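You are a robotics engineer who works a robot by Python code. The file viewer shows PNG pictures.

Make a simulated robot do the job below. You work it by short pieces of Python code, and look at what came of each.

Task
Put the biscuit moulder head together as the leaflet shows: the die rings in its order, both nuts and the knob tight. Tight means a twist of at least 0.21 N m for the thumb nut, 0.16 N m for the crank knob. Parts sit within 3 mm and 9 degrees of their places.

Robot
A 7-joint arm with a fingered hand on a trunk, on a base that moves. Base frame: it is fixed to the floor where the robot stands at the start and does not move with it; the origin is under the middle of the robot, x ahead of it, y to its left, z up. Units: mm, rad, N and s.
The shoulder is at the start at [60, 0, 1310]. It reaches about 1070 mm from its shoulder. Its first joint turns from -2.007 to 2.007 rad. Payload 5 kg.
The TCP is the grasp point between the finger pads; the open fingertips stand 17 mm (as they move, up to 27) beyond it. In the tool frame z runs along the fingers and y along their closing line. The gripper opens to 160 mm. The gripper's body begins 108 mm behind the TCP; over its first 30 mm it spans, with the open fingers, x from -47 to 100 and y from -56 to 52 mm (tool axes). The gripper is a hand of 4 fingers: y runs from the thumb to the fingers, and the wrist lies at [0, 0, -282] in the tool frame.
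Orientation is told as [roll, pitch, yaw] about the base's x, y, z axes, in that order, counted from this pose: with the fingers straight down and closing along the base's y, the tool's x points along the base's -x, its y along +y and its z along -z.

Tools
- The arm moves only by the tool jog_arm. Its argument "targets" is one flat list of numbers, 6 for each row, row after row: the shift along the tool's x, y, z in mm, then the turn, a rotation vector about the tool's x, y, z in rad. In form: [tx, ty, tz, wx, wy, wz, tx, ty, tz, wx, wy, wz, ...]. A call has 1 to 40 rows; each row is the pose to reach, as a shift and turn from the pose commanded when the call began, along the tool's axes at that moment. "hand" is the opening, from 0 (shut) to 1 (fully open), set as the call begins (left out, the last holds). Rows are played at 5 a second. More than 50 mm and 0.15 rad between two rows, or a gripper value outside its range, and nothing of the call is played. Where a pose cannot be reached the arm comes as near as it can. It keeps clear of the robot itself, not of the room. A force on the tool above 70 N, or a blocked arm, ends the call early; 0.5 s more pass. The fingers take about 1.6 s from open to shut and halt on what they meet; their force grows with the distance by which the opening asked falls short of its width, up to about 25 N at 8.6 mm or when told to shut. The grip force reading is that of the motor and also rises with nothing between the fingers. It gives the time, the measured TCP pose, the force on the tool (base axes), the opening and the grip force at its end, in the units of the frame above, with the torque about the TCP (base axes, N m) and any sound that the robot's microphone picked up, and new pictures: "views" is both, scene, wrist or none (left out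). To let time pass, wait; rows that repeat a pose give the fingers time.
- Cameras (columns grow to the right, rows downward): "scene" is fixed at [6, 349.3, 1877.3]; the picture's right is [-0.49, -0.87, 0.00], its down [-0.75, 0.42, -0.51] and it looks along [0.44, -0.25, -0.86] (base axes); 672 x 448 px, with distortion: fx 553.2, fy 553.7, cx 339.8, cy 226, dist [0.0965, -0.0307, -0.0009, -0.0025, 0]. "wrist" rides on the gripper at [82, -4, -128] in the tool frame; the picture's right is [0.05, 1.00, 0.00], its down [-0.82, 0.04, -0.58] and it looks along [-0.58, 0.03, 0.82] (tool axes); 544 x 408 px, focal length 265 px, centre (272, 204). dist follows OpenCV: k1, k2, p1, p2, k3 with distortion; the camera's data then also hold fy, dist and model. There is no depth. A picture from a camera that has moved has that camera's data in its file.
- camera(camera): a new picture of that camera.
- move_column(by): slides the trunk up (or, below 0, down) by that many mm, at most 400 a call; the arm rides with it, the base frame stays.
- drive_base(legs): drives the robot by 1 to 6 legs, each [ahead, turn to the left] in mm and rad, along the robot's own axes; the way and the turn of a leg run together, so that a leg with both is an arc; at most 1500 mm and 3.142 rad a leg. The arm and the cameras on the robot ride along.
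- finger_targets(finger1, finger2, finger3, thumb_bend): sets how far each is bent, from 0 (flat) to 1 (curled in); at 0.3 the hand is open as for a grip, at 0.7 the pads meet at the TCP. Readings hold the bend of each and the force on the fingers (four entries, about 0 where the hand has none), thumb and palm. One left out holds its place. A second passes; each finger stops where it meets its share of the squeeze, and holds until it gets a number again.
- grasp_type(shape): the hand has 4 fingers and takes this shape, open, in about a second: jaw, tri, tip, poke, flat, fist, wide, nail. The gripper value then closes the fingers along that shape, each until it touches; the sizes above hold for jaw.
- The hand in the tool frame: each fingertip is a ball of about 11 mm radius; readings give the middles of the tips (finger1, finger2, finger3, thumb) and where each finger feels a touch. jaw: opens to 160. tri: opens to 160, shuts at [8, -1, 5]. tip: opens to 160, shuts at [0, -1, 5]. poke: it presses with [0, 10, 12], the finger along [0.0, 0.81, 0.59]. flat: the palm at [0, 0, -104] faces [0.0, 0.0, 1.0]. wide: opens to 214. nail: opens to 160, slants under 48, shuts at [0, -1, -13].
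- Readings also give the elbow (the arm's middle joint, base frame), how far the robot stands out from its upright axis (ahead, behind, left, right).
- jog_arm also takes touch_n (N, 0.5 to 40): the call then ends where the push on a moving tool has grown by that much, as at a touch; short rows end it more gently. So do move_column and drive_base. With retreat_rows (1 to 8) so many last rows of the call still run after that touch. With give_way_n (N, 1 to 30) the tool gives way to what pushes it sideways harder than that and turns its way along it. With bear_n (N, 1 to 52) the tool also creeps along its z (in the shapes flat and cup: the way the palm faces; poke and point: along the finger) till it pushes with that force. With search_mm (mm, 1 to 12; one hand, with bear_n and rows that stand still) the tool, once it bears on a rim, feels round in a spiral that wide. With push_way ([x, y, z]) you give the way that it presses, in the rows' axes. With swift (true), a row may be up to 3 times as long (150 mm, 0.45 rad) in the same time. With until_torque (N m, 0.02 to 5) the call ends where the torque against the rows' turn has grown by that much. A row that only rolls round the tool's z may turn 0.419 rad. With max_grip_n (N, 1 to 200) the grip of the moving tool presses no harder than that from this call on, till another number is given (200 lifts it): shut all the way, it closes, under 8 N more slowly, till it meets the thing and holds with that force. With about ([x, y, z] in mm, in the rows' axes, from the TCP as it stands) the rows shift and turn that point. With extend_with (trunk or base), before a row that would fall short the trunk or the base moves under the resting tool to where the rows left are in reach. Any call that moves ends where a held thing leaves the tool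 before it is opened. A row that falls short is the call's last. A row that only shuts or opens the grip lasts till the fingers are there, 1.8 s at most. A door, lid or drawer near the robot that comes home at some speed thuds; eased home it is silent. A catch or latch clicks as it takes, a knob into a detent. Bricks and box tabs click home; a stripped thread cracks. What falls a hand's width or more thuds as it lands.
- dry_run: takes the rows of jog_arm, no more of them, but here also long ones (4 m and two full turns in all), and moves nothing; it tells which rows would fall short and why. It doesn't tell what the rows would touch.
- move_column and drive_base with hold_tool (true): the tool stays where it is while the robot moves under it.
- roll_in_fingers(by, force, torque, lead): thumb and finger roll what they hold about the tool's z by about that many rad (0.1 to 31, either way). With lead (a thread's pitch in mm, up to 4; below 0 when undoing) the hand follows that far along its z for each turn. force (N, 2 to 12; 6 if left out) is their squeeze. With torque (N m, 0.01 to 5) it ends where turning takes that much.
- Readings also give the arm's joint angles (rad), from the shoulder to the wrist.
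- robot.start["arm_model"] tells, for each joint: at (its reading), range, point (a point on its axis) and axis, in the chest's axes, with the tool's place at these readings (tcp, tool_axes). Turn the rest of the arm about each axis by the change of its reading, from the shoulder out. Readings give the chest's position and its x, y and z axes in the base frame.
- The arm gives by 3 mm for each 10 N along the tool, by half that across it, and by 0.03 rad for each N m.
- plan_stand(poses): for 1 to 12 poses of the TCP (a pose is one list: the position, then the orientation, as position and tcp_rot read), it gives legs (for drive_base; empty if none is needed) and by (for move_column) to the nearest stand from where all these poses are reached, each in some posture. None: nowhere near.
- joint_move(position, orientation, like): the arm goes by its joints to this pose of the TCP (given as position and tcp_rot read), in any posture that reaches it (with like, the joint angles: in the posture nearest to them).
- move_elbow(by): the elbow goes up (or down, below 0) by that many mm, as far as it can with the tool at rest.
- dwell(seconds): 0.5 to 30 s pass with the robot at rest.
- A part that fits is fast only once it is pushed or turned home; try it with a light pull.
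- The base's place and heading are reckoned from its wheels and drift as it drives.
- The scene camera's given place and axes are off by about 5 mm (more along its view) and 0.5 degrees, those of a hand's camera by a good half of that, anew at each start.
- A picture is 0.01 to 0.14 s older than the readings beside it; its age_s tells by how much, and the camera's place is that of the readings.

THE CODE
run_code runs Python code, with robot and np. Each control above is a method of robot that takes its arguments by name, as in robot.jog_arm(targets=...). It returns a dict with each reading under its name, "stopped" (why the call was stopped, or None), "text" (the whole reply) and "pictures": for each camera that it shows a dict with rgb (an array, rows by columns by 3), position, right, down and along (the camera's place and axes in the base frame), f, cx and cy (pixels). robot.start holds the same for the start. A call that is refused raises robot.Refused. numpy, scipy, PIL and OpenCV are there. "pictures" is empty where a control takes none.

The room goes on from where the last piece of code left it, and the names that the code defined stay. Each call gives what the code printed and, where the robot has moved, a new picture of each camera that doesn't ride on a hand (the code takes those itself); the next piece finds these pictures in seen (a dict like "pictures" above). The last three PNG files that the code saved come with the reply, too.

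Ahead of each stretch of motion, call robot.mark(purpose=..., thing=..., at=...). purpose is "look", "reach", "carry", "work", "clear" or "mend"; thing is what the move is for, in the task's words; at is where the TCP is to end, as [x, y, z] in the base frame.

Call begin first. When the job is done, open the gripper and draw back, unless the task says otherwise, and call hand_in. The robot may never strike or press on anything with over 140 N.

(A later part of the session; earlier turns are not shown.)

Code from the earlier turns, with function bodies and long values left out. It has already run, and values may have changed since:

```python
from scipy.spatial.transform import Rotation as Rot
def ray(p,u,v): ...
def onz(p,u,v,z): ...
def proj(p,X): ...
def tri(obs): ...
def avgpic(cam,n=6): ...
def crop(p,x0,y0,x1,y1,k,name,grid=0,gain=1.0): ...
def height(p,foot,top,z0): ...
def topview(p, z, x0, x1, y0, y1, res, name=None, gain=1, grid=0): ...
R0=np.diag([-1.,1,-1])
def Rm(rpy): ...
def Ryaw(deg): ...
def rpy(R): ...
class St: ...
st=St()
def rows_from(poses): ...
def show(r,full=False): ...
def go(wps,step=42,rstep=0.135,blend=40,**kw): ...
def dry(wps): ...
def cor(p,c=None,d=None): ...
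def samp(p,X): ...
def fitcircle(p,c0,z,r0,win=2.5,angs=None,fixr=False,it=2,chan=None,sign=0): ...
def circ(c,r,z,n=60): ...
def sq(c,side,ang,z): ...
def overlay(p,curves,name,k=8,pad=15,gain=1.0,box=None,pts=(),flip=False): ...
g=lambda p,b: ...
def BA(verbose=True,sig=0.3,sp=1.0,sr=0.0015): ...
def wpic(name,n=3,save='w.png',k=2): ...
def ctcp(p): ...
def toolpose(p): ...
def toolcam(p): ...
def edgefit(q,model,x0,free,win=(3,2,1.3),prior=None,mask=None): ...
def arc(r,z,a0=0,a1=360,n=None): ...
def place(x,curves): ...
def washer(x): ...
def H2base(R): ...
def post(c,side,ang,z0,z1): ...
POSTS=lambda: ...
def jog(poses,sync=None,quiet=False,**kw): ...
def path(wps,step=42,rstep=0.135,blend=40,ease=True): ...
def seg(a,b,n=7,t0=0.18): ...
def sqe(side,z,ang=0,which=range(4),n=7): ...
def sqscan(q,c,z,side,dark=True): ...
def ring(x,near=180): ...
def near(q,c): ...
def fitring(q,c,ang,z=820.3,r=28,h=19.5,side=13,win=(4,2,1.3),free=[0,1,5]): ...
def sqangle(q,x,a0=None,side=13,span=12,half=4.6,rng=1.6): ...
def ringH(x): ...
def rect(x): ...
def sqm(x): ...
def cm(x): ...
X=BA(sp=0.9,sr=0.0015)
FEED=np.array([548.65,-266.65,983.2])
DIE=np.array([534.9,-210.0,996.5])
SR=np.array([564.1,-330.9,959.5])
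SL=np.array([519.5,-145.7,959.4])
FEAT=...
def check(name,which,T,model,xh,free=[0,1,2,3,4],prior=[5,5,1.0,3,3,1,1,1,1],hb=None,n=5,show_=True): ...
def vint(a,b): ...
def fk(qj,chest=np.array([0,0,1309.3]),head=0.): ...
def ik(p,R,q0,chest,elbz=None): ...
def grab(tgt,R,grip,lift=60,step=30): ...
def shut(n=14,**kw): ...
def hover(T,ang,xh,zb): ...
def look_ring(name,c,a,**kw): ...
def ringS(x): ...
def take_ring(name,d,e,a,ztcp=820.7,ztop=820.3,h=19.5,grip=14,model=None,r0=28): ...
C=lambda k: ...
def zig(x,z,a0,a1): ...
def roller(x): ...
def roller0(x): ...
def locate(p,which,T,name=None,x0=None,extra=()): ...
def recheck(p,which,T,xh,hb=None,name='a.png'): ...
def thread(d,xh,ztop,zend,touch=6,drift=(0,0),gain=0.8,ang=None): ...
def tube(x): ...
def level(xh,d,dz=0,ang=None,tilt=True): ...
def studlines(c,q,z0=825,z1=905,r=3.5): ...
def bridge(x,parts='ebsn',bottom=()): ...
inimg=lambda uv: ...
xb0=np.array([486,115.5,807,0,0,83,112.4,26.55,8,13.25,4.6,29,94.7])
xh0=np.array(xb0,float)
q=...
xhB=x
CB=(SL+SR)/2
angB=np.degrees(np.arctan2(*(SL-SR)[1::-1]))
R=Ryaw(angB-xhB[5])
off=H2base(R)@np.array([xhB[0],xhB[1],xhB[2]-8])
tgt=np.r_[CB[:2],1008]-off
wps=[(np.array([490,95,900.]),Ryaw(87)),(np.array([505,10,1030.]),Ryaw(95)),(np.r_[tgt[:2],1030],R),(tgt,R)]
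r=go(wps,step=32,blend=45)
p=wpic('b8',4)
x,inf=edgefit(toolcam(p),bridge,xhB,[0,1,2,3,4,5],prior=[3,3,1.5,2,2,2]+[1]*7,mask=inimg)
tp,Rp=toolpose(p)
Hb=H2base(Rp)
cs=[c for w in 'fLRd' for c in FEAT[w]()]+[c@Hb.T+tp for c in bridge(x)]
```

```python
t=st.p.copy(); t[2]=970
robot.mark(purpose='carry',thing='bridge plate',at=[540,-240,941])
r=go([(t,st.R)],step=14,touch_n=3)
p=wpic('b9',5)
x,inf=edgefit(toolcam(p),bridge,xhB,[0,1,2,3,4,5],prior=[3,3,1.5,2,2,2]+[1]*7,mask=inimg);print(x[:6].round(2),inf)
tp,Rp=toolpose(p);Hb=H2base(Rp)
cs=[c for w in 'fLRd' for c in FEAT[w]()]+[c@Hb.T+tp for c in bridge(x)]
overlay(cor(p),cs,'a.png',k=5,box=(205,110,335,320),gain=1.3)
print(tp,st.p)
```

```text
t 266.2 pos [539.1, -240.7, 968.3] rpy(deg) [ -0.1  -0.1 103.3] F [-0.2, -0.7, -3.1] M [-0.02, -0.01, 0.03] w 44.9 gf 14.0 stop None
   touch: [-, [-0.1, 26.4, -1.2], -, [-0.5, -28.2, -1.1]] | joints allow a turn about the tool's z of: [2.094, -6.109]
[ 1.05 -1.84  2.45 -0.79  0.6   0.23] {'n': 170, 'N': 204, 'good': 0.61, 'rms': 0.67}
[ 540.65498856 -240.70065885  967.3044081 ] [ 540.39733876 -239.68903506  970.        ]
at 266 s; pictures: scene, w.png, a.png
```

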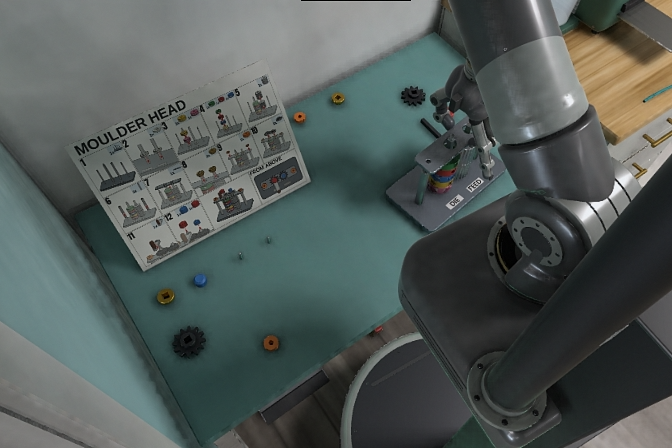

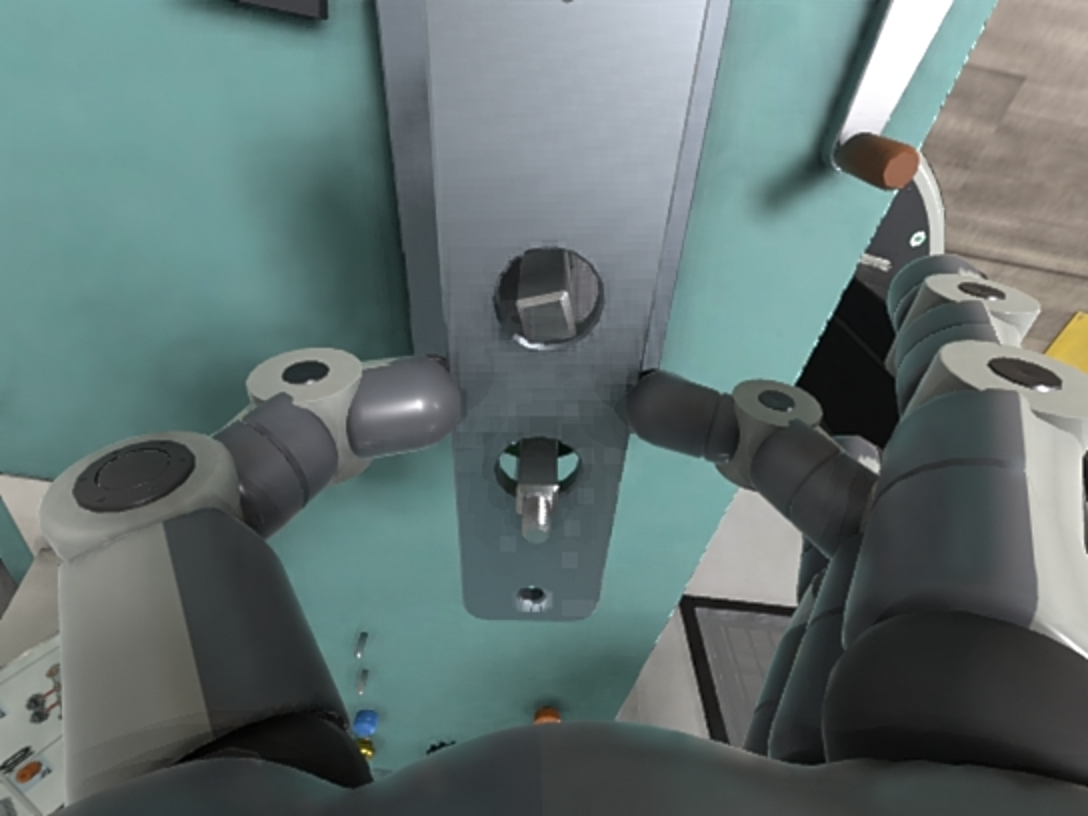

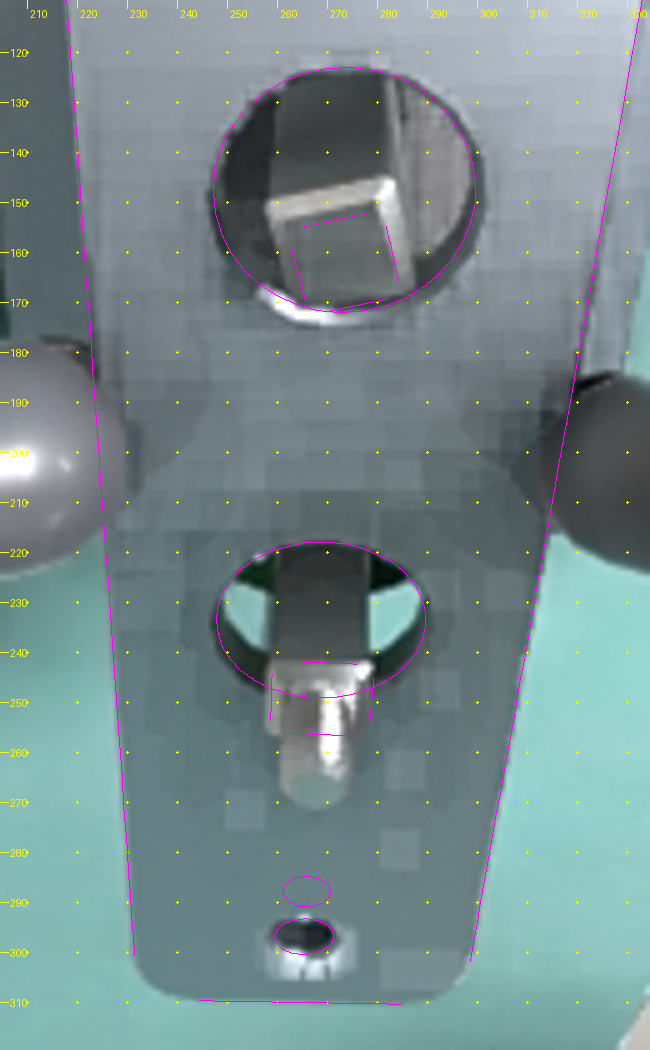

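```python
Ta,xx,inf2=locate(p,'fd',CB,name='a.png');print(xx.round(2),inf2)
for nm,S,sg in(('L',SL,1),('R',SR,-1)):
    W=tp+Hb@place(x,[np.array([[sg*95.3,0,-8]])])[0][0]
    Sa=(S-CB)@Rot.from_rotvec(np.radians(xx[3:6])).as_matrix().T+Ta
    print(nm,(Hb.T@(W-Sa)).round(2))
print(np.degrees(rpy(Rp)), np.linalg.norm(SL-SR)/2, np.linalg.norm((DIE-FEED)[:2])/2, (DIE+FEED)/2)
crop(p,235,0,330,30,10,'b.png',False,1.3)
```

```text
[ 1.02 -1.64  2.08  0.    0.   -0.03] {'n': 69, 'N': 72, 'good': 0.72, 'rms': 0.54}
L [ 0.79  0.31 -0.48]
R [0.69 0.33 0.94]
[ -0.16857532  -0.15035576 103.28326634] 95.24732279702144 29.147405544919422 [ 541.775 -238.325  989.85 ]
at 266 s; pictures: a.png, b.png
```

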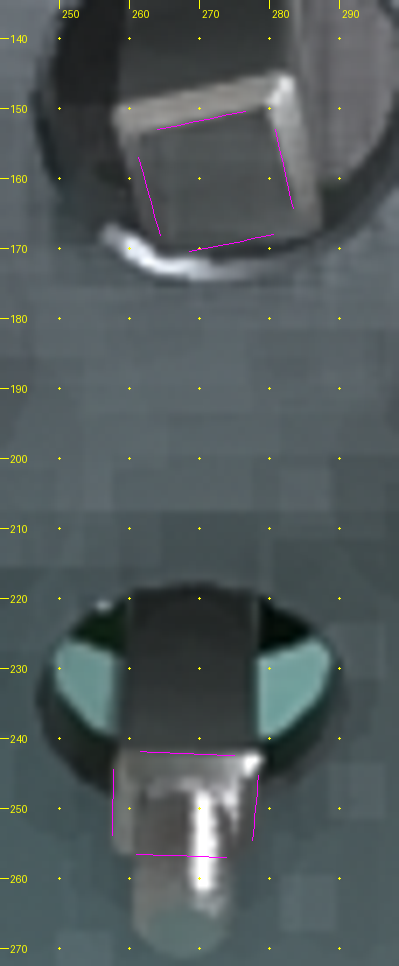

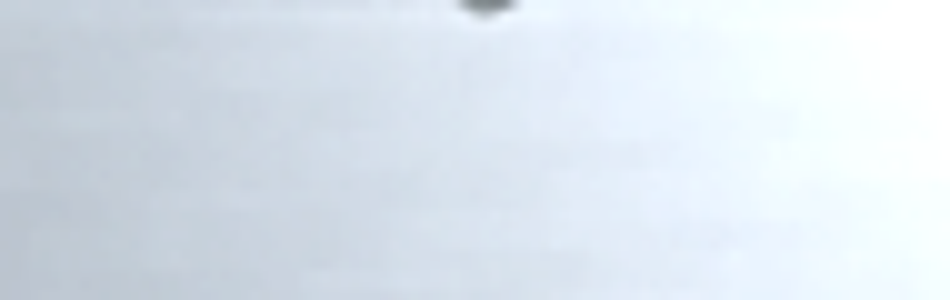

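```python
q=cor(p)
crop(p,250,135,300,180,18,'b.png',True,2.0)
crop(p,245,232,292,278,18,'c.png',True,2.0)
print(proj(q,np.array([FEED,DIE,np.r_[DIE[:2],983]])))
for rt in (3.2,3.6):
    FEAT['t']=lambda rt=rt:[circ(DIE,rt)] if False else [arc(rt,0,0,360,25)+DIE]
    cs=[c for w in 'ft' for c in FEAT[w]()]
    m=lambda x:[c+x[:3] for c in cs]
    for zp in (0.01,5):
        xx,inf=edgefit(q,m,[0.5,-0.5,0 if zp>1 else -1.2],[0,1,2],win=(2,1.3,1),prior=[3,3,zp]);print(rt,xx.round(2),inf)
overlay(q,m(xx),'a.png',k=7,box=(245,135,300,280),gain=1.8)
```

```text
[[273.5595568  162.30493697]
 [268.43858557 268.62124624]
 [268.79305158 250.94433893]]
3.2 [ 0.22 -0.01 -1.2 ] {'n': 60, 'N': 61, 'good': 0.52, 'rms': 0.62}
3.2 [ 0.62 -0.85  0.15] {'n': 58, 'N': 61, 'good': 0.81, 'rms': 0.47}
3.6 [ 0.46 -0.26 -1.2 ] {'n': 58, 'N': 61, 'good': 0.62, 'rms': 0.56}
3.6 [ 0.47 -0.33 -1.09] {'n': 58, 'N': 61, 'good': 0.66, 'rms': 0.56}
at 266 s; pictures: b.png, c.png, a.png
```

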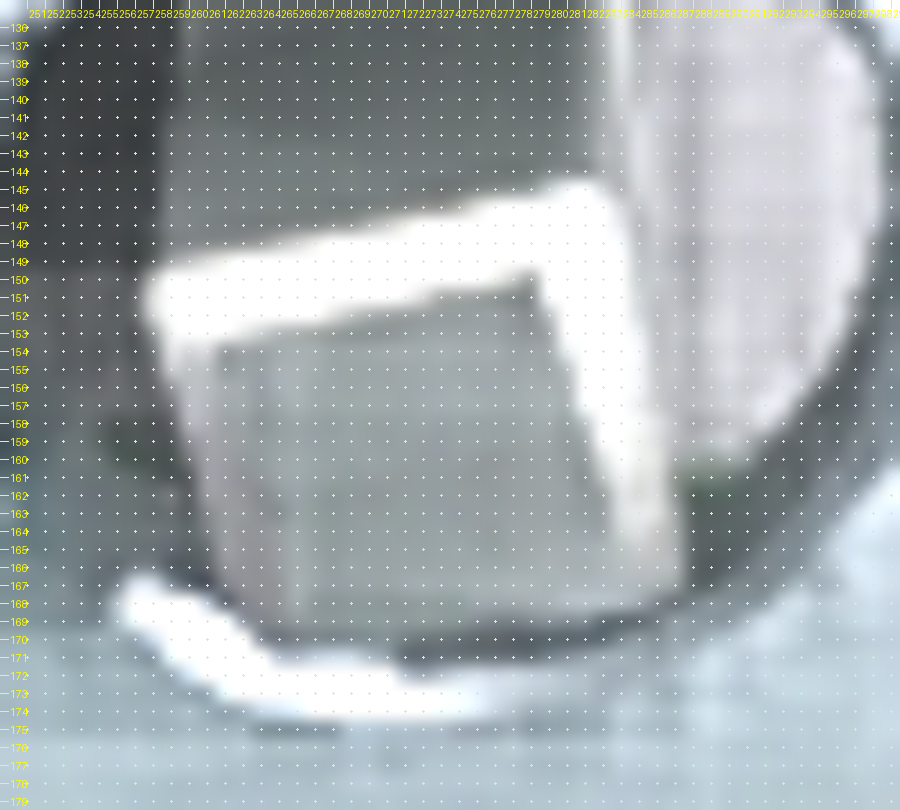

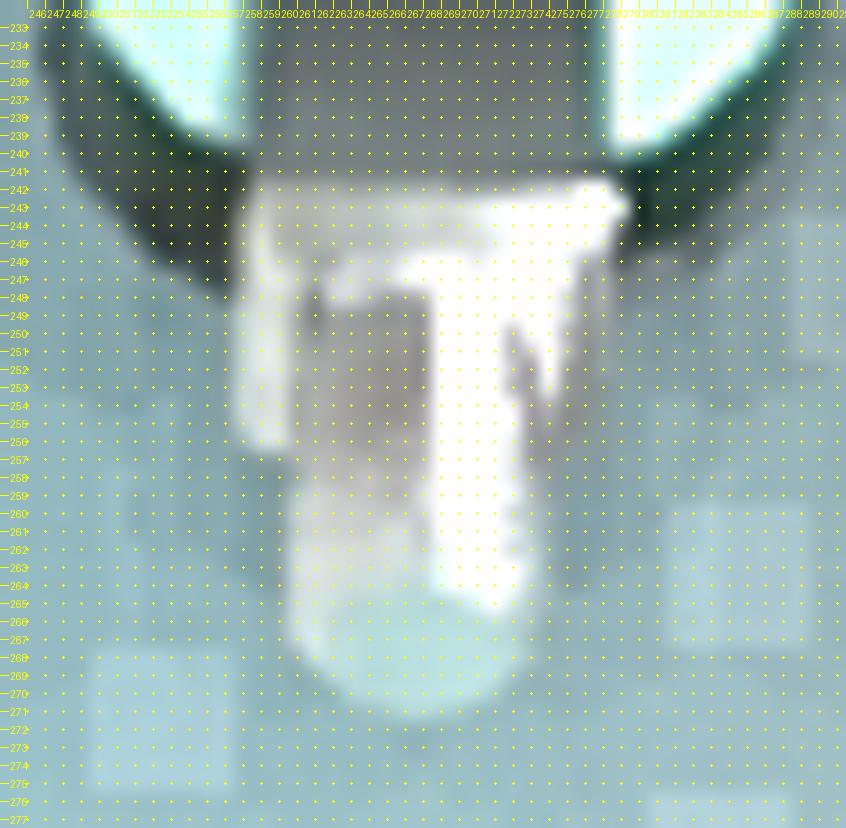

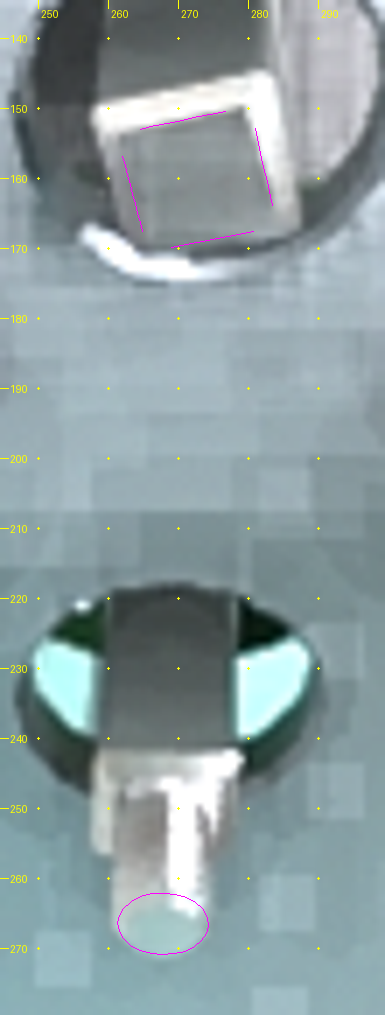

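```python
t=st.p+H2base(st.R)@np.array([-0.2,-0.2,0])
r=jog([(np.r_[t[:2],z],st.R) for z in (968.5,967,965.5,963.5,960,955,950,946,944,942.5,941)],touch_n=2.5)
print(st.p)
p=wpic('b10',4)
x,inf=edgefit(toolcam(p),bridge,xhB,[0,1,2,3,4,5],prior=[3,3,1.5,2,2,2]+[1]*7,mask=inimg);print(x[:6].round(2),inf)
```

```text
t 267.7 pos [538.9, -239.9, 965.7] rpy(deg) [ -0.1  -0.1 103.3] F [0.6, 0.2, -2.1] M [-0.01, 0.01, 0.0] w 44.9 gf 13.4 stop stopped in row 5: the force on the tool changed by as much as was asked; the commanded pose now lies on the row's line, as far along as the tool got
   touch: [-, [-0.7, 25.6, -1.5], -, [-0.9, -27.7, -1.2]] | joints allow a turn about the tool's z of: [2.094, -6.283] | stopped in row 5: the force on the tool changed by as much as was asked; the commanded pose now lies on the row's line, as far along as the tool got
[ 540.6379663  -239.83769032  965.6875    ]
[ 0.98 -1.86  2.6  -1.01  0.74  0.19] {'n': 169, 'N': 204, 'good': 0.63, 'rms': 0.67}
at 268 s; pictures: scene, w.png
```

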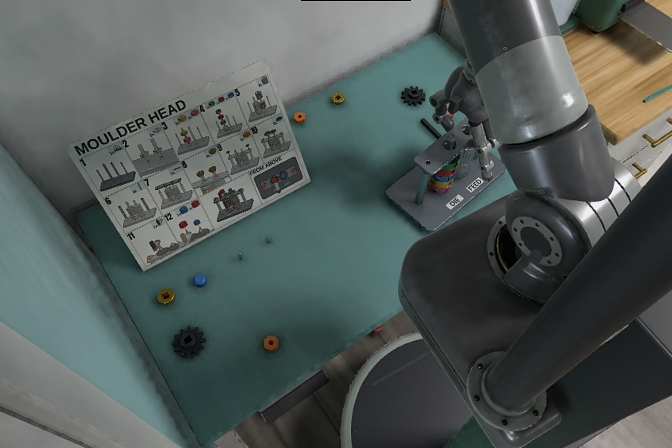

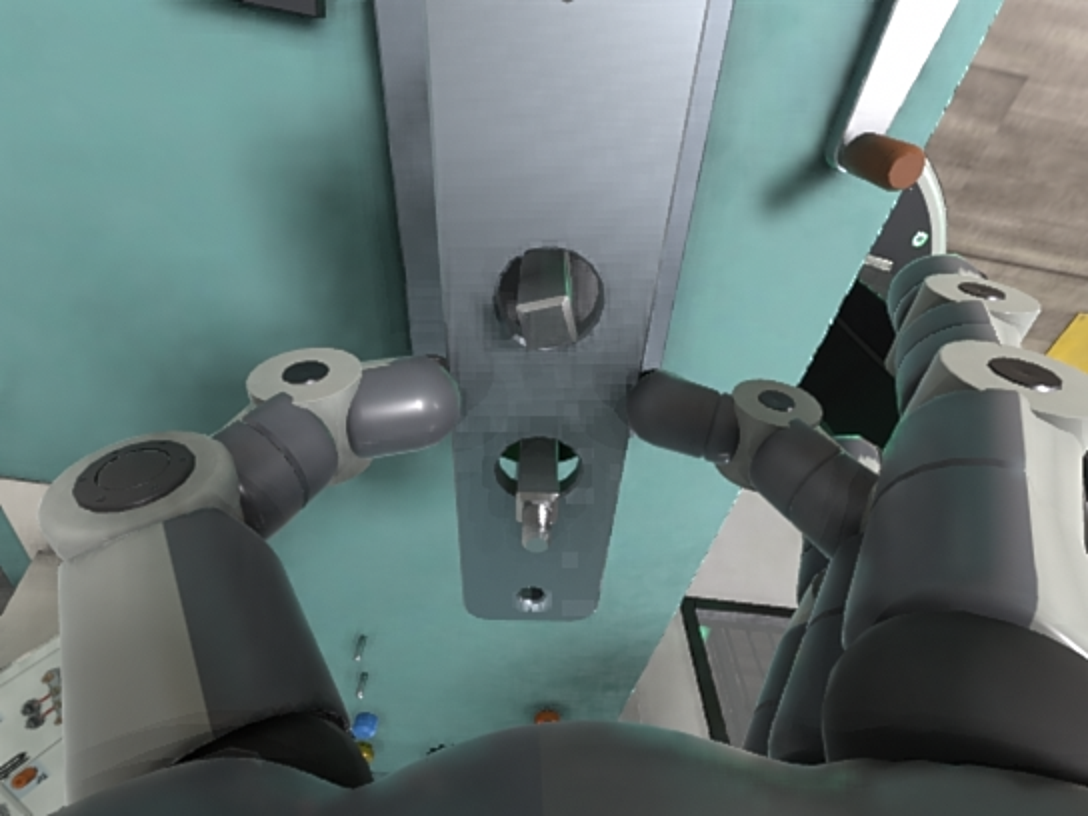

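```python
def bmeas(p,verbose=True):
    q=cor(p);tp,Rp=toolpose(p);Hb=H2base(Rp)
    x0=xhB.copy(); x0[6:]=[113.0,26.7,8,13.3,4.6,29.15,95.25]; x0[:3]=[1.5,-1.85,1.8]
    x,inf=edgefit(toolcam(p),lambda x:bridge(x,'ebsn'),x0,[0,1,2,3,4,5],prior=[3,3,1.5,1,1,2]+[1]*7,mask=inimg);print('hand',x[:6].round(2),inf)
    FEAT['t']=lambda:[arc(3.2,0,0,360,25)+DIE]
    cs=[c for w in 'ft' for c in FEAT[w]()]
    xx,inf=edgefit(q,lambda x:[c+x[:3] for c in cs],[0.5,-0.5,0],[0,1,2],win=(3,2,1.3,1),prior=[3,3,1]);print('base',xx.round(2),inf)
    mb=lambda y:place(y,[seg([-95,s_*y[6],0],[5,s_*y[6],0],40,0) for s_ in(1,-1)])
    for nm,S,sg in(('L',SL,1),('R',SR,-1)):
        W=tp+Hb@place(x,[np.array([[sg*95.25,0,-8]])])[0][0]
        print(nm,(Hb.T@(W-S-xx)).round(2))
    print('tp',tp.round(2),np.degrees(rpy(Rp)).round(2))
    return q,tp,Hb,x,xx
q,tp,Hb,x,xx=bmeas(p)
for uv in [(188,5),(205,170),(365,5),(331,178)]:
    W=onz(q,uv,816.8+xx[2]); print(uv,(Rot.from_euler('z',-103.5,degrees=True).apply(W-CB-xx)).round(1))
crop(p,180,0,380,200,5,'b.png',False,1.3)
crop(p,245,280,290,315,20,'c.png',False,1.5)
```

```text
hand [ 1.45 -1.85  1.88 -0.83  0.72  0.19] {'n': 169, 'N': 204, 'good': 0.61, 'rms': 0.67}
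base [-0.69 -1.1   2.28] {'n': 59, 'N': 61, 'good': 0.66, 'rms': 0.6}
L [ 0.69  0.07 -2.96]
R [ 0.7   0.24 -1.02]
tp [ 539.19 -240.54  965.85] [ -0.09  -0.11 103.3 ]
Traceback (most recent call last):
  File "code117", line 16, in <module>
    W=onz(q,uv,816.8+xx[2]); print(uv,(Rot.from_euler('z',-103.5,degrees=True).apply(W-CB-xx)).round(1))
TypeError: onz() missing 1 required positional argument: 'z'
at 268 s; pictures: none, as the robot has not moved
```

```python
for uv in [(188,5),(205,170),(365,5),(331,178)]:
    W=onz(q,*uv,816.8+xx[2]); print(uv,(Rot.from_euler('z',-103.5,degrees=True).apply(W-CB-xx)).round(1))
crop(p,180,0,380,200,5,'b.png',False,1.3)
crop(p,245,225,295,315,10,'c.png',False,1.5)
cs=[c+xx for w in 'ftL' for c in FEAT[w]()]+[c@Hb.T+tp for c in bridge(x)]
overlay(q,cs,'a.png',k=6,box=(225,115,315,315),gain=1.5)
```

```text
(188, 5) [ -87.3  -73.5 -142.7]
(205, 170) [  66.9  -74.5 -142.7]
(365, 5) [ -94.3   73.1 -142.7]
(331, 178) [  70.2   74.  -142.7]
at 268 s; pictures: b.png, c.png, a.png
```

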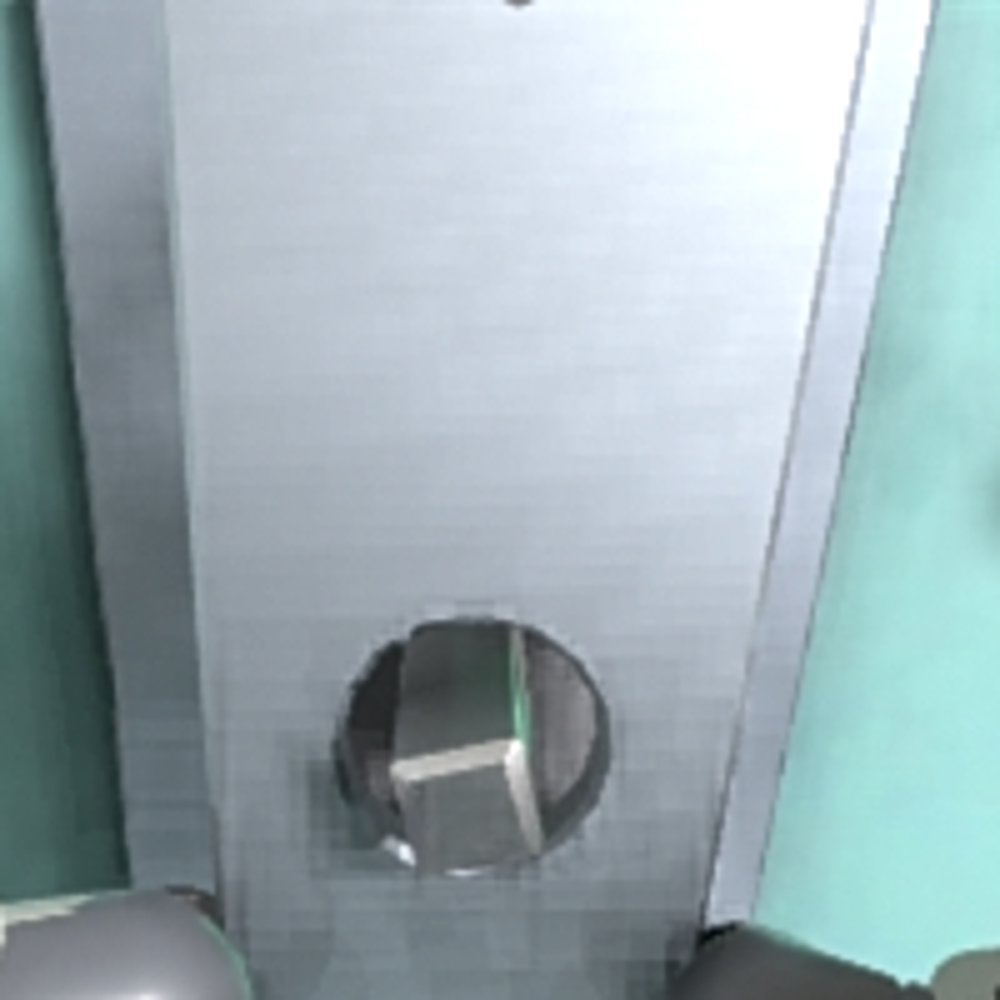

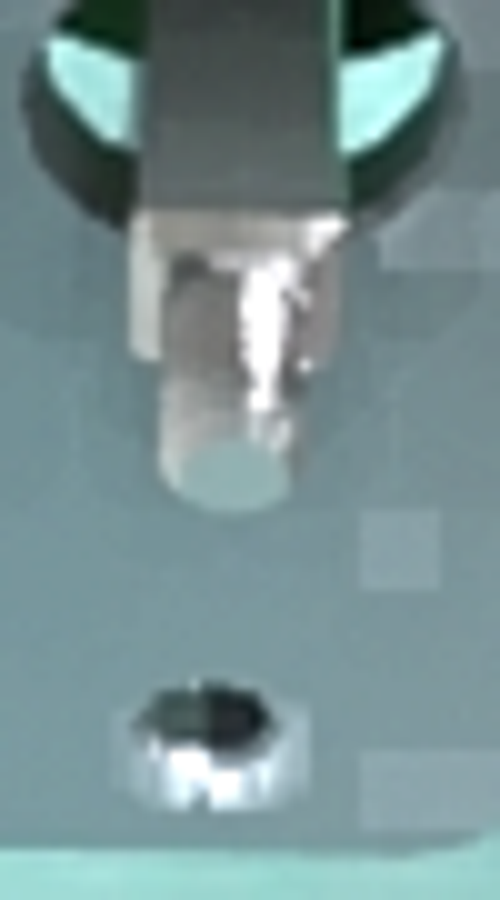

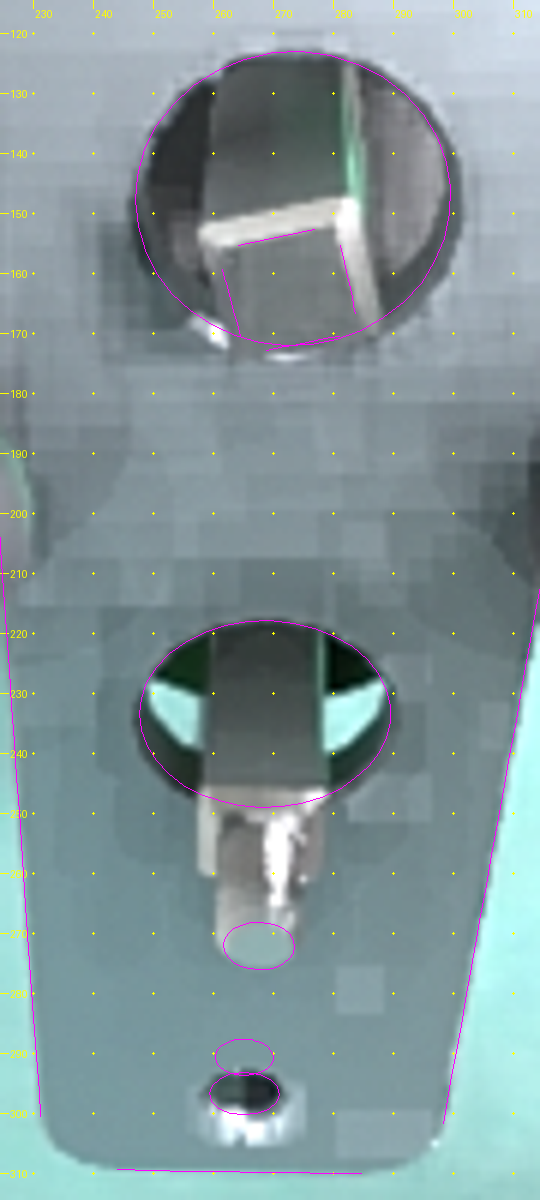

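```python
def prof(p,row,x0,x1,hw=2):
    a=p['rgb'].astype(float)[row-hw:row+hw+1,x0:x1].mean(0); return a
for nm in ('b9','b10'):
    pp=st.pics[nm];qq=cor(pp);tp_,Rp_=toolpose(pp)
    mb=lambda y:place(y,[seg([-88,s_*y[6],0],[62,s_*y[6],0],60,0) for s_ in(1,-1)])
    y,inf=edgefit(qq,mb,[CB[0],CB[1],817,0,0,103.5,74],[0,4,5,6],win=(3,2,1.3));print(nm,'base plate',y.round(2),inf,'hand yaw',np.degrees(rpy(Rp_)).round(2), 'rel',(y[5]-np.degrees(rpy(Rp_)[2])).round(2))
    qt=toolcam(pp)
    me=lambda y:place(y,[seg([-88,s_*y[6],0],[-8,s_*y[6],0],40,0) for s_ in(1,-1)]+[seg([25,s_*y[6],0],[100,s_*y[6],0],40,0) for s_ in(1,-1)])
    y,inf=edgefit(qt,me,[1.5,-1.85,1.3,0,0,0.2,26.9],[1,4,5,6],win=(2,1.3,1));print('  bridge edges',y.round(2),inf)
for row in (20,100,160,240,290):
    g=prof(p,row,205,360).mean(1); d=np.abs(np.gradient(g)); 
    i=[k for k in range(1,len(d)-1) if d[k]>d[k-1] and d[k]>=d[k+1] and d[k]>3]
    print(row,[(round(205+k+0.5*(d[k-1]-d[k+1])/(d[k-1]-2*d[k]+d[k+1]),1),int(d[k])) for k in i])
crop(st.pics['b7'],235,110,315,260,7,'b.png',False,1.5)
```

```text
b9 base plate [ 543.97 -238.3   817.      0.      2.83  103.82   73.84] {'n': 120, 'N': 120, 'good': 0.84, 'rms': 0.42} hand yaw [ -0.17  -0.15 103.28] rel 0.54
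  bridge edges [ 1.5  -1.89  1.3   0.    0.31  0.21 26.83] {'n': 157, 'N': 160, 'good': 0.88, 'rms': 0.39}
b10 base plate [ 542.65 -238.3   817.      0.      4.57  103.96   74.69] {'n': 120, 'N': 120, 'good': 0.89, 'rms': 0.39} hand yaw [ -0.09  -0.11 103.3 ] rel 0.67
  bridge edges [ 1.5  -1.89  1.3   0.    0.33  0.2  26.85] {'n': 156, 'N': 160, 'good': 0.87, 'rms': 0.39}
20 [(np.float64(213.9), 9), (np.float64(349.1), 36), (np.float64(351.0), 23)]
100 [(np.float64(217.2), 22), (np.float64(334.3), 23), (np.float64(345.8), 15), (np.float64(347.9), 4)]
160 [(np.float64(222.2), 6), (np.float64(224.2), 5), (np.float64(237.1), 4), (np.float64(241.1), 11), (np.float64(244.9), 4), (np.float64(248.2), 8), (np.float64(257.0), 5), (np.float64(259.2), 15), (np.float64(262.8), 3), (np.float64(264.9), 5), (np.float64(282.3), 19), (np.float64(286.7), 28), (np.float64(292.5), 4), (np.float64(295.3), 5), (np.float64(298.9), 18), (np.float64(302.9), 4), (np.float64(320.9), 6), (np.float64(323.0), 5), (np.float64(325.1), 18), (np.float64(333.0), 5), (np.float64(335.1), 9)]
240 [(np.float64(227.0), 14), (np.float64(240.5), 4), (np.float64(248.1), 14), (np.float64(251.6), 4), (np.float64(254.6), 9), (np.float64(258.1), 4), (np.float64(278.1), 17), (np.float64(280.2), 11), (np.float64(282.7), 14), (np.float64(287.4), 9), (np.float64(295.5), 4), (np.float64(310.0), 30)]
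290 [(np.float64(230.7), 17), (np.float64(300.0), 21), (np.float64(345.4), 12)]
at 268 s; pictures: b.png
```

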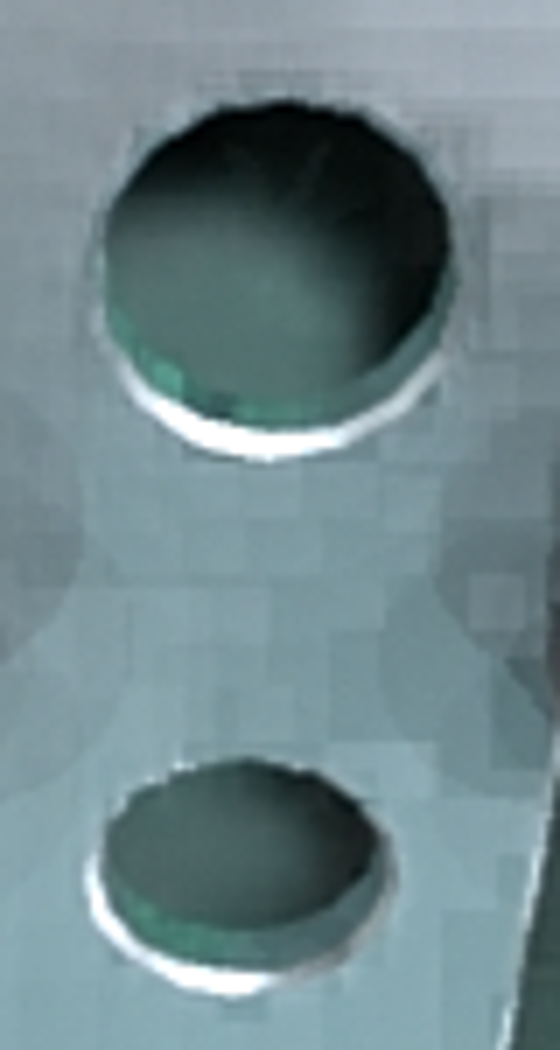

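```python
r=jog([(st.p,st.R)]*2,bear_n=6,search_mm=2)
print(r['text'])
p=wpic('b11',3)
```

```text
t 286.9 pos [540.0, -239.5, 941.2] rpy(deg) [ -0.2  -0.1 103.3] F [1.3, -0.3, 5.4] M [-0.01, 0.01, 0.02] w 45.4 gf 14.5 stop None
   mean force: [0.62, -0.24, 1.08] | touch: [-, [-0.9, 25.5, -2.1], -, [0.6, -27.5, -1.4]] | joints allow a turn about the tool's z of: [1.92, -6.283] | the tool went since the first touch: [0.1, 0.2, -0.5]
t: 286.9
position: [540.0, -239.5, 941.2]
tcp_rot: [-0.003, -0.002, 1.803]
wrist_force: [1.3, -0.3, 5.4]
mean force: [0.62, -0.24, 1.08]
moment: [-0.01, 0.01, 0.02]
gripper_width: 45.4
finger_force: 14.5
shape: nail
bend: [0.22, 0.64, 0.23, 0.46]
finger forces: [0.0, 13.3, 0.0, 0.0, 13.5, 0.1]
fingertips: [[30.2, 99.5, 3.3], [0.3, 32.3, -12.0], [-30.2, 99.6, 3.9], [-0.2, -35.5, -12.8]]
touch: [-, [-0.9, 25.5, -2.1], -, [0.6, -27.5, -1.4]]
joint angles: [-0.129, 0.815, -0.648, 2.224, 1.012, 0.583, 1.302]
elbow: [479.3, -45.2, 1561.7]
joints allow a turn about the tool's z of: [1.92, -6.283]
the tool went since the first touch: [0.1, 0.2, -0.5]
trunk travel left (down, up): [-927.0, 63.0]
robot x, y, heading: [115.2, -60.2, 0.005]
stands out: [520.0, 302.0, 345.0, 345.0]
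chest position: [115.2, -60.0, 1317.9]
chest axes: [[1.0, 0.0018, 0.0002], [-0.0018, 1.0, -0.0001], [-0.0002, 0.0001, 1.0]]
at 287 s; pictures: scene, w.png
```

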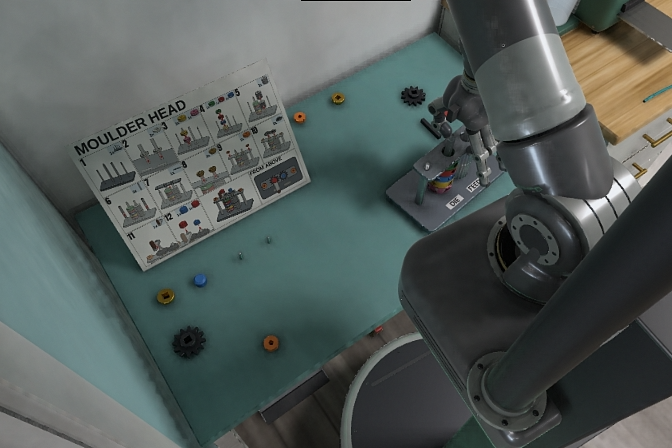

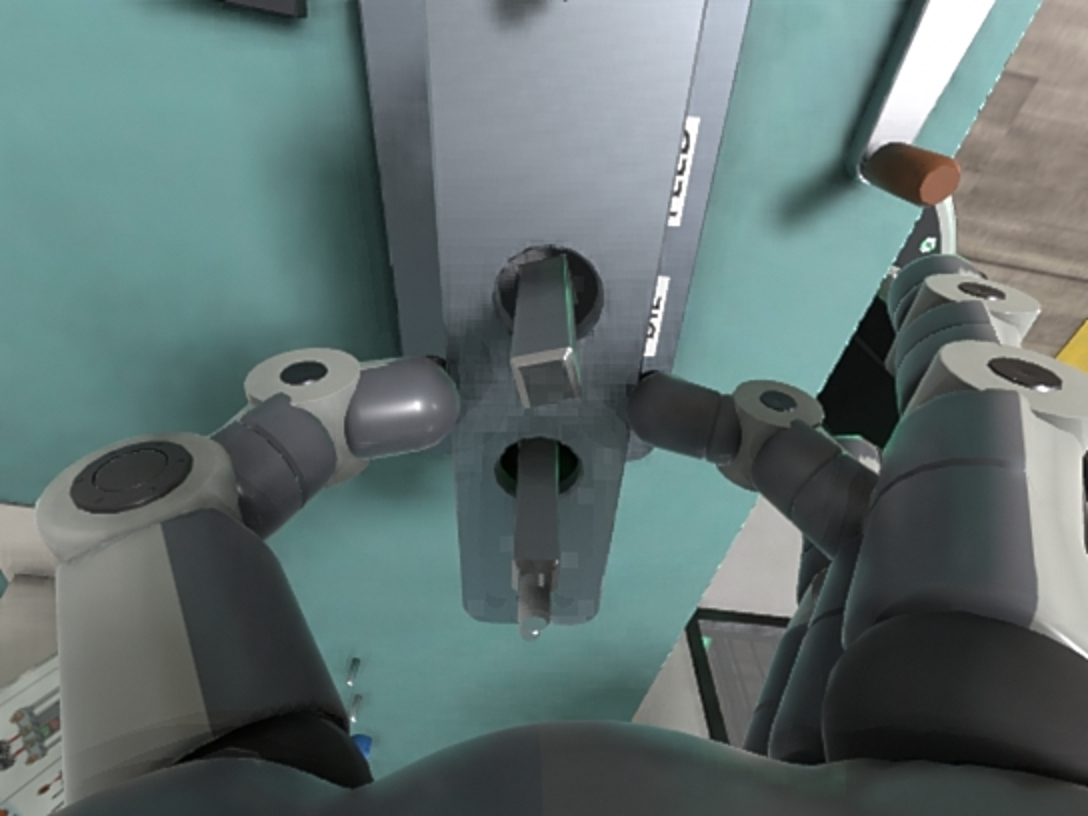

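```python
s=avgpic('scene',6); qs=cor(s); st.pics['s7']=s
crop(s,60,190,300,448,4,'a.png',True,1.5)
crop(s,270,60,440,150,6,'b.png',True,1.5)
print(X)
```

```text
{'D1': array([ 493.92687538, -237.45191834,  816.4785287 ]), 'D2': array([ 478.05331548, -241.82127188,  816.70073188]), 'D3': array([ 467.18970563, -197.17356688,  817.44779402]), 'D4': array([ 483.28339895, -193.04263811,  816.88358236]), 'F1': array([ 510.40940846, -306.03092775,  816.77423177]), 'F2': array([ 494.11264732, -309.84100377,  816.73511298]), 'F3': array([ 483.25432998, -265.11410227,  816.87095899]), 'F4': array([ 499.64224901, -260.97108065,  816.64505391]), 'LD': array([ 480.58535993, -217.28640458,  816.91067726]), 'LF': array([ 496.89057594, -285.31218275,  816.75960268]), 'blue': array([ 805.41076346, -145.93298325,  820.27719815]), 'brL': array([497.4459551 , 209.87018961, 806.81717131]), 'brR': array([474.23347514,  21.81449992, 806.62102837]), 'crankhole': array([ 414.25415237, -389.549394  ,  809.83630039]), 'dietip': array([ 534.69643021, -209.37282126,  996.33737221]), 'feed': array([ 548.65799088, -266.56538845,  983.18888819]), 'gearA': array([ 807.59310644, -319.01974058,  818.20066767]), 'green': array([ 683.24862511, -164.81885564,  820.44890577]), 'handle': array([ 406.46893379, -315.31069626,  853.09885611]), 'knob': array([ 711.95531755, -356.78099644,  816.93236008]), 'nutA': array([881.8, -25.8, 814.3]), 'pink': array([619.34874964,  88.74720254, 820.13261891]), 'red': array([624.67814354, -10.90839431, 819.75244717]), 'rollA': array([777. , -17.4, 854.3]), 'sL': array([ 519.45402015, -145.66927558,  959.27419582]), 'sR': array([ 564.06520146, -330.88345641,  959.53337693]), 'washerL': array([373.62846338, 165.61143555, 805.74767833]), 'washerR': array([ 530.85567154, -431.62098929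,  806.03397169]), 'yellow': array([520.52491238, 291.36254738, 819.5476962 ]), 'spA': array([600.66862092, 195.26700566, 918.09939032]), 'spB': array([592.93063969, 264.66746854, 918.28091326]), 'nutB': array([385.02624308, 290.15398202, 814.36223557]), 'gearB': array([468.38820256, 429.45812957, 818.7025153 ]), 'rollB': array([360.2, 376.8, 854.3]), 'bushA': array([ 891.7, -140.9,  813.5])}
at 287 s; pictures: a.png, b.png
```

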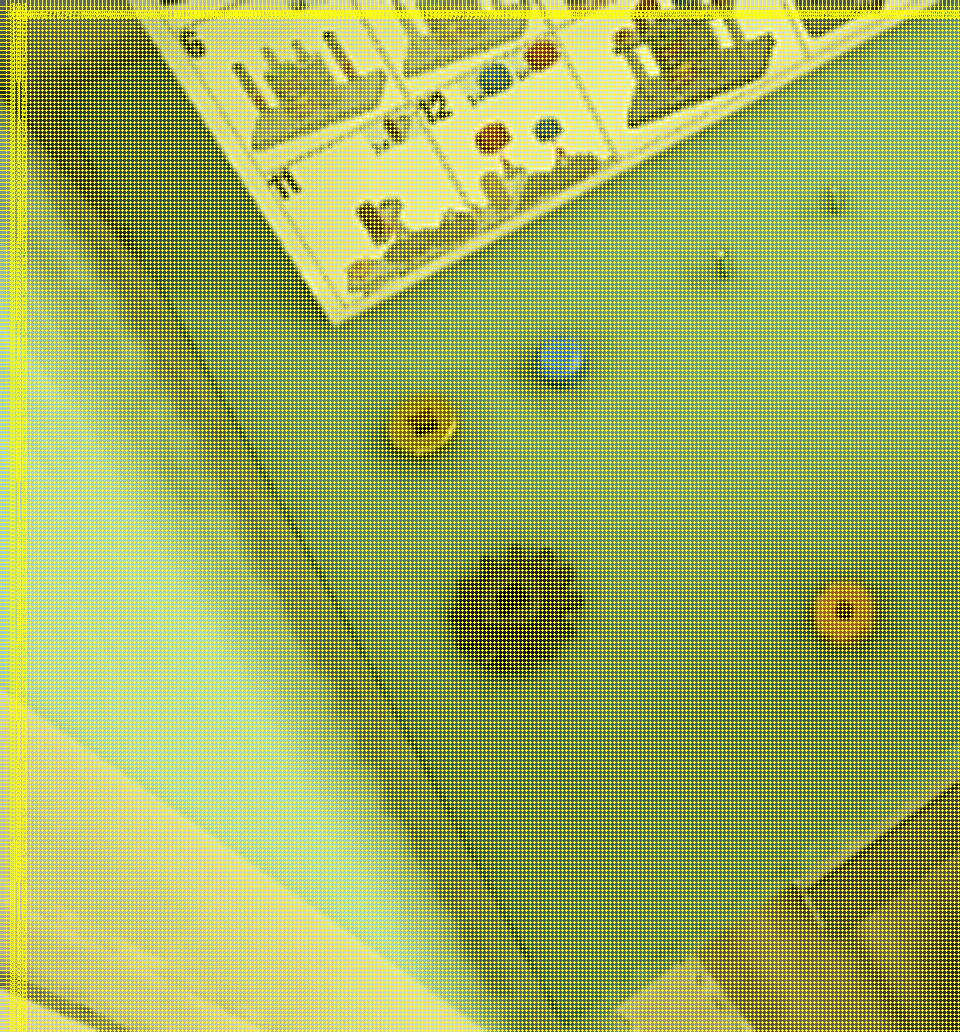

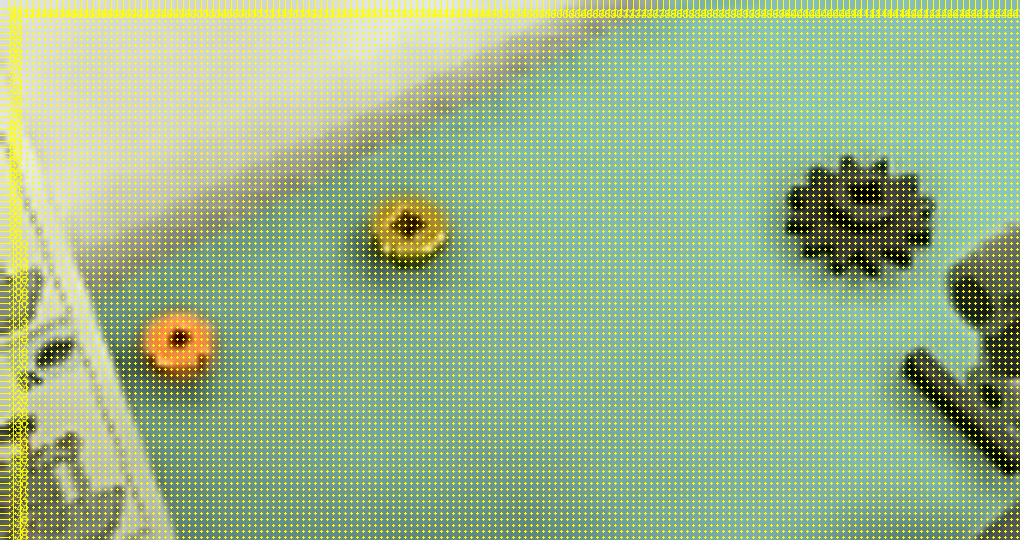

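```python
for uv in [(60+205/4,190+370/4),(60+300/4,190+540/4),(60+420/4,190+750/4),(60+560/4,190+1005/4)]: print('left edge',onz(qs,*uv,800).round(0))
for uv in [(270+100/6,60+295/6),(270+400/6,60+140/6),(270+640/6,60+10/6)]: print('back edge',onz(qs,*uv,800).round(0))
print('bushB',onz(qs,60+423/4,190+424/4,813.5).round(1),'cap',onz(qs,60+562/4,190+356/4,818).round(1),'gearB',onz(qs,60+512/4,190+600/4,818.7).round(1),'bushA',onz(qs,270+408/6,60+224/6,813.5).round(1),'nutA',onz(qs,270+179/6,60+338/6,814.3).round(1))
print(onz(qs,60+335/4,190+325/4,803))
crop(s,130,250,300,380,7,'a.png',0,1.3)
crop(s,280,75,360,135,12,'b.png',0,1.3)
```

```text
left edge [670. 522. 800.]
left edge [556. 510. 800.]
left edge [426. 494. 800.]
left edge [286. 478. 800.]
back edge [928. -12. 800.]
back edge [ 945. -168.  800.]
back edge [ 962. -302.  800.]
bushB [578.6 434.7 813.5] cap [577.7 359.3 818. ] gearB [466.3 428.7 818.7] bushA [ 889.4 -141.2  813.5] nutA [879.1 -25.9 814.3]
[660.68933987 455.86981261 803.        ]
at 287 s; pictures: a.png, b.png
```

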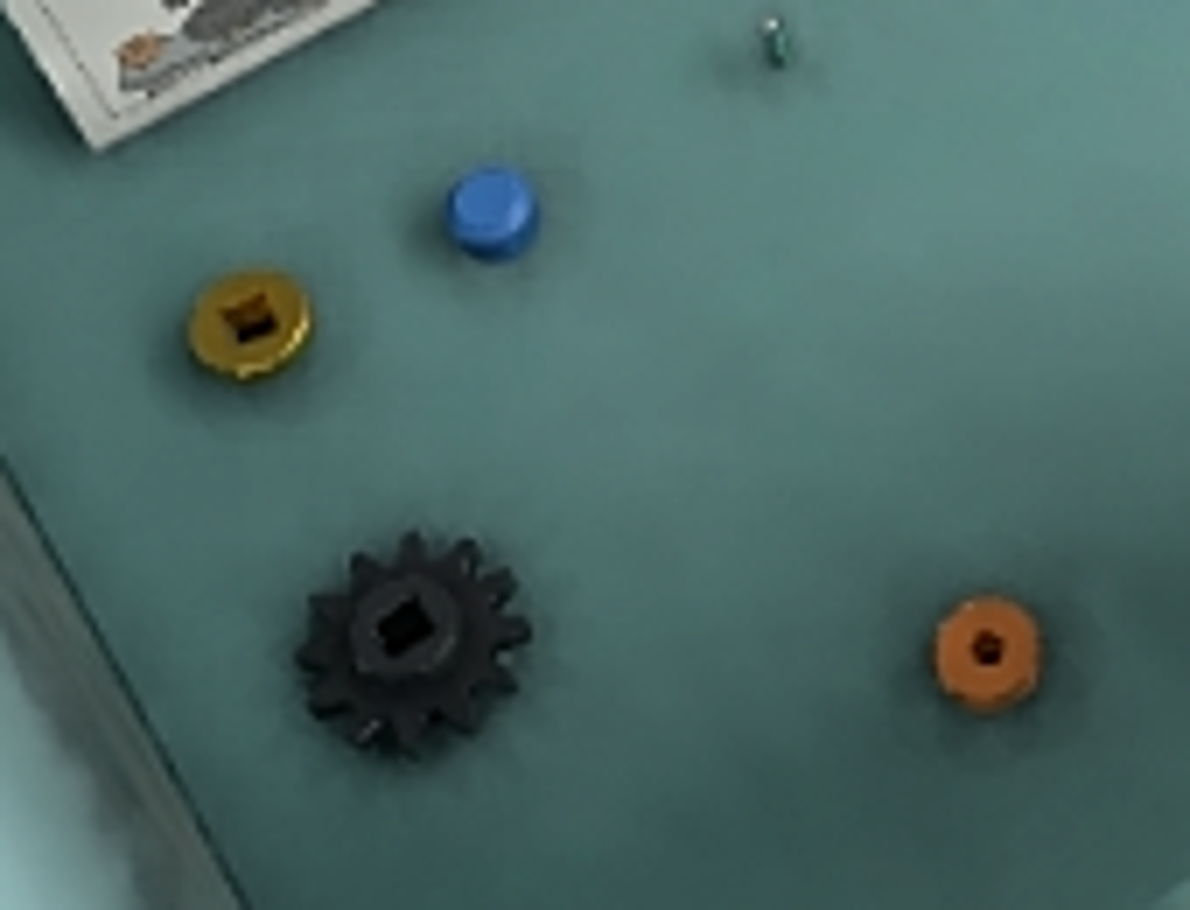

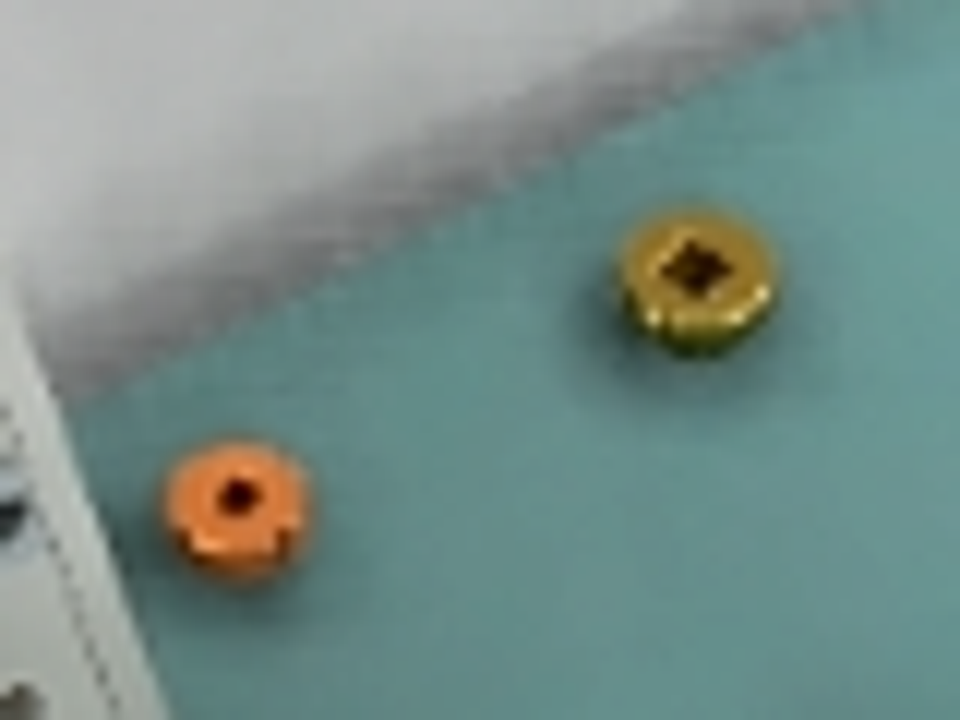

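```python
def Rl(yaw,lean=0,roll=0):
    """hand turned by yaw; lean>0 tips the wrist toward the camera side; roll>0 lifts the finger side"""
    return Rot.from_euler('ZYX',[yaw,-lean,roll],degrees=True).as_matrix()@R0
print(Rl(0,10)[:,2], np.abs(Rl(92)-Ryaw(92)).max())
dry([(np.array([540,-240,1030.]),Ryaw(103)),(np.array([570,380,960.]),Ryaw(92)),(np.array([579,435,880.]),Ryaw(92)),(np.array([579,435,820.]),Ryaw(92))])
dry([(np.array([540,-240,1030.]),Ryaw(103)),(np.array([800,-150,950.]),Rl(15,10)),(np.array([880,-141,880.]),Rl(7,10)),(np.array([890,-141,820.]),Rl(7,10))])
```

```text
[ 0.17364818  0.         -0.98480775] 0.0
every row is in reach
fingertips at the last pose, as now bent (base frame): [[481.0, 402.0, 818.0], [548.0, 434.0, 833.0], [479.0, 462.0, 818.0], [616.0, 437.0, 834.0]]
would fall short: row 3, 4 (row 3: joint 7 at its end (1 is at the shoulder); short by 74.0 mm and 0.105 rad; another posture of the arm reaches the last pose; with extend_with the robot looks for a place from which the rows are in reach)
fingertips at the last pose, as now bent (base frame): [[849.0, -45.0, 811.0], [884.0, -109.0, 831.0], [908.0, -38.0, 822.0], [892.0, -177.0, 832.0]]
at 287 s; pictures: scene
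```

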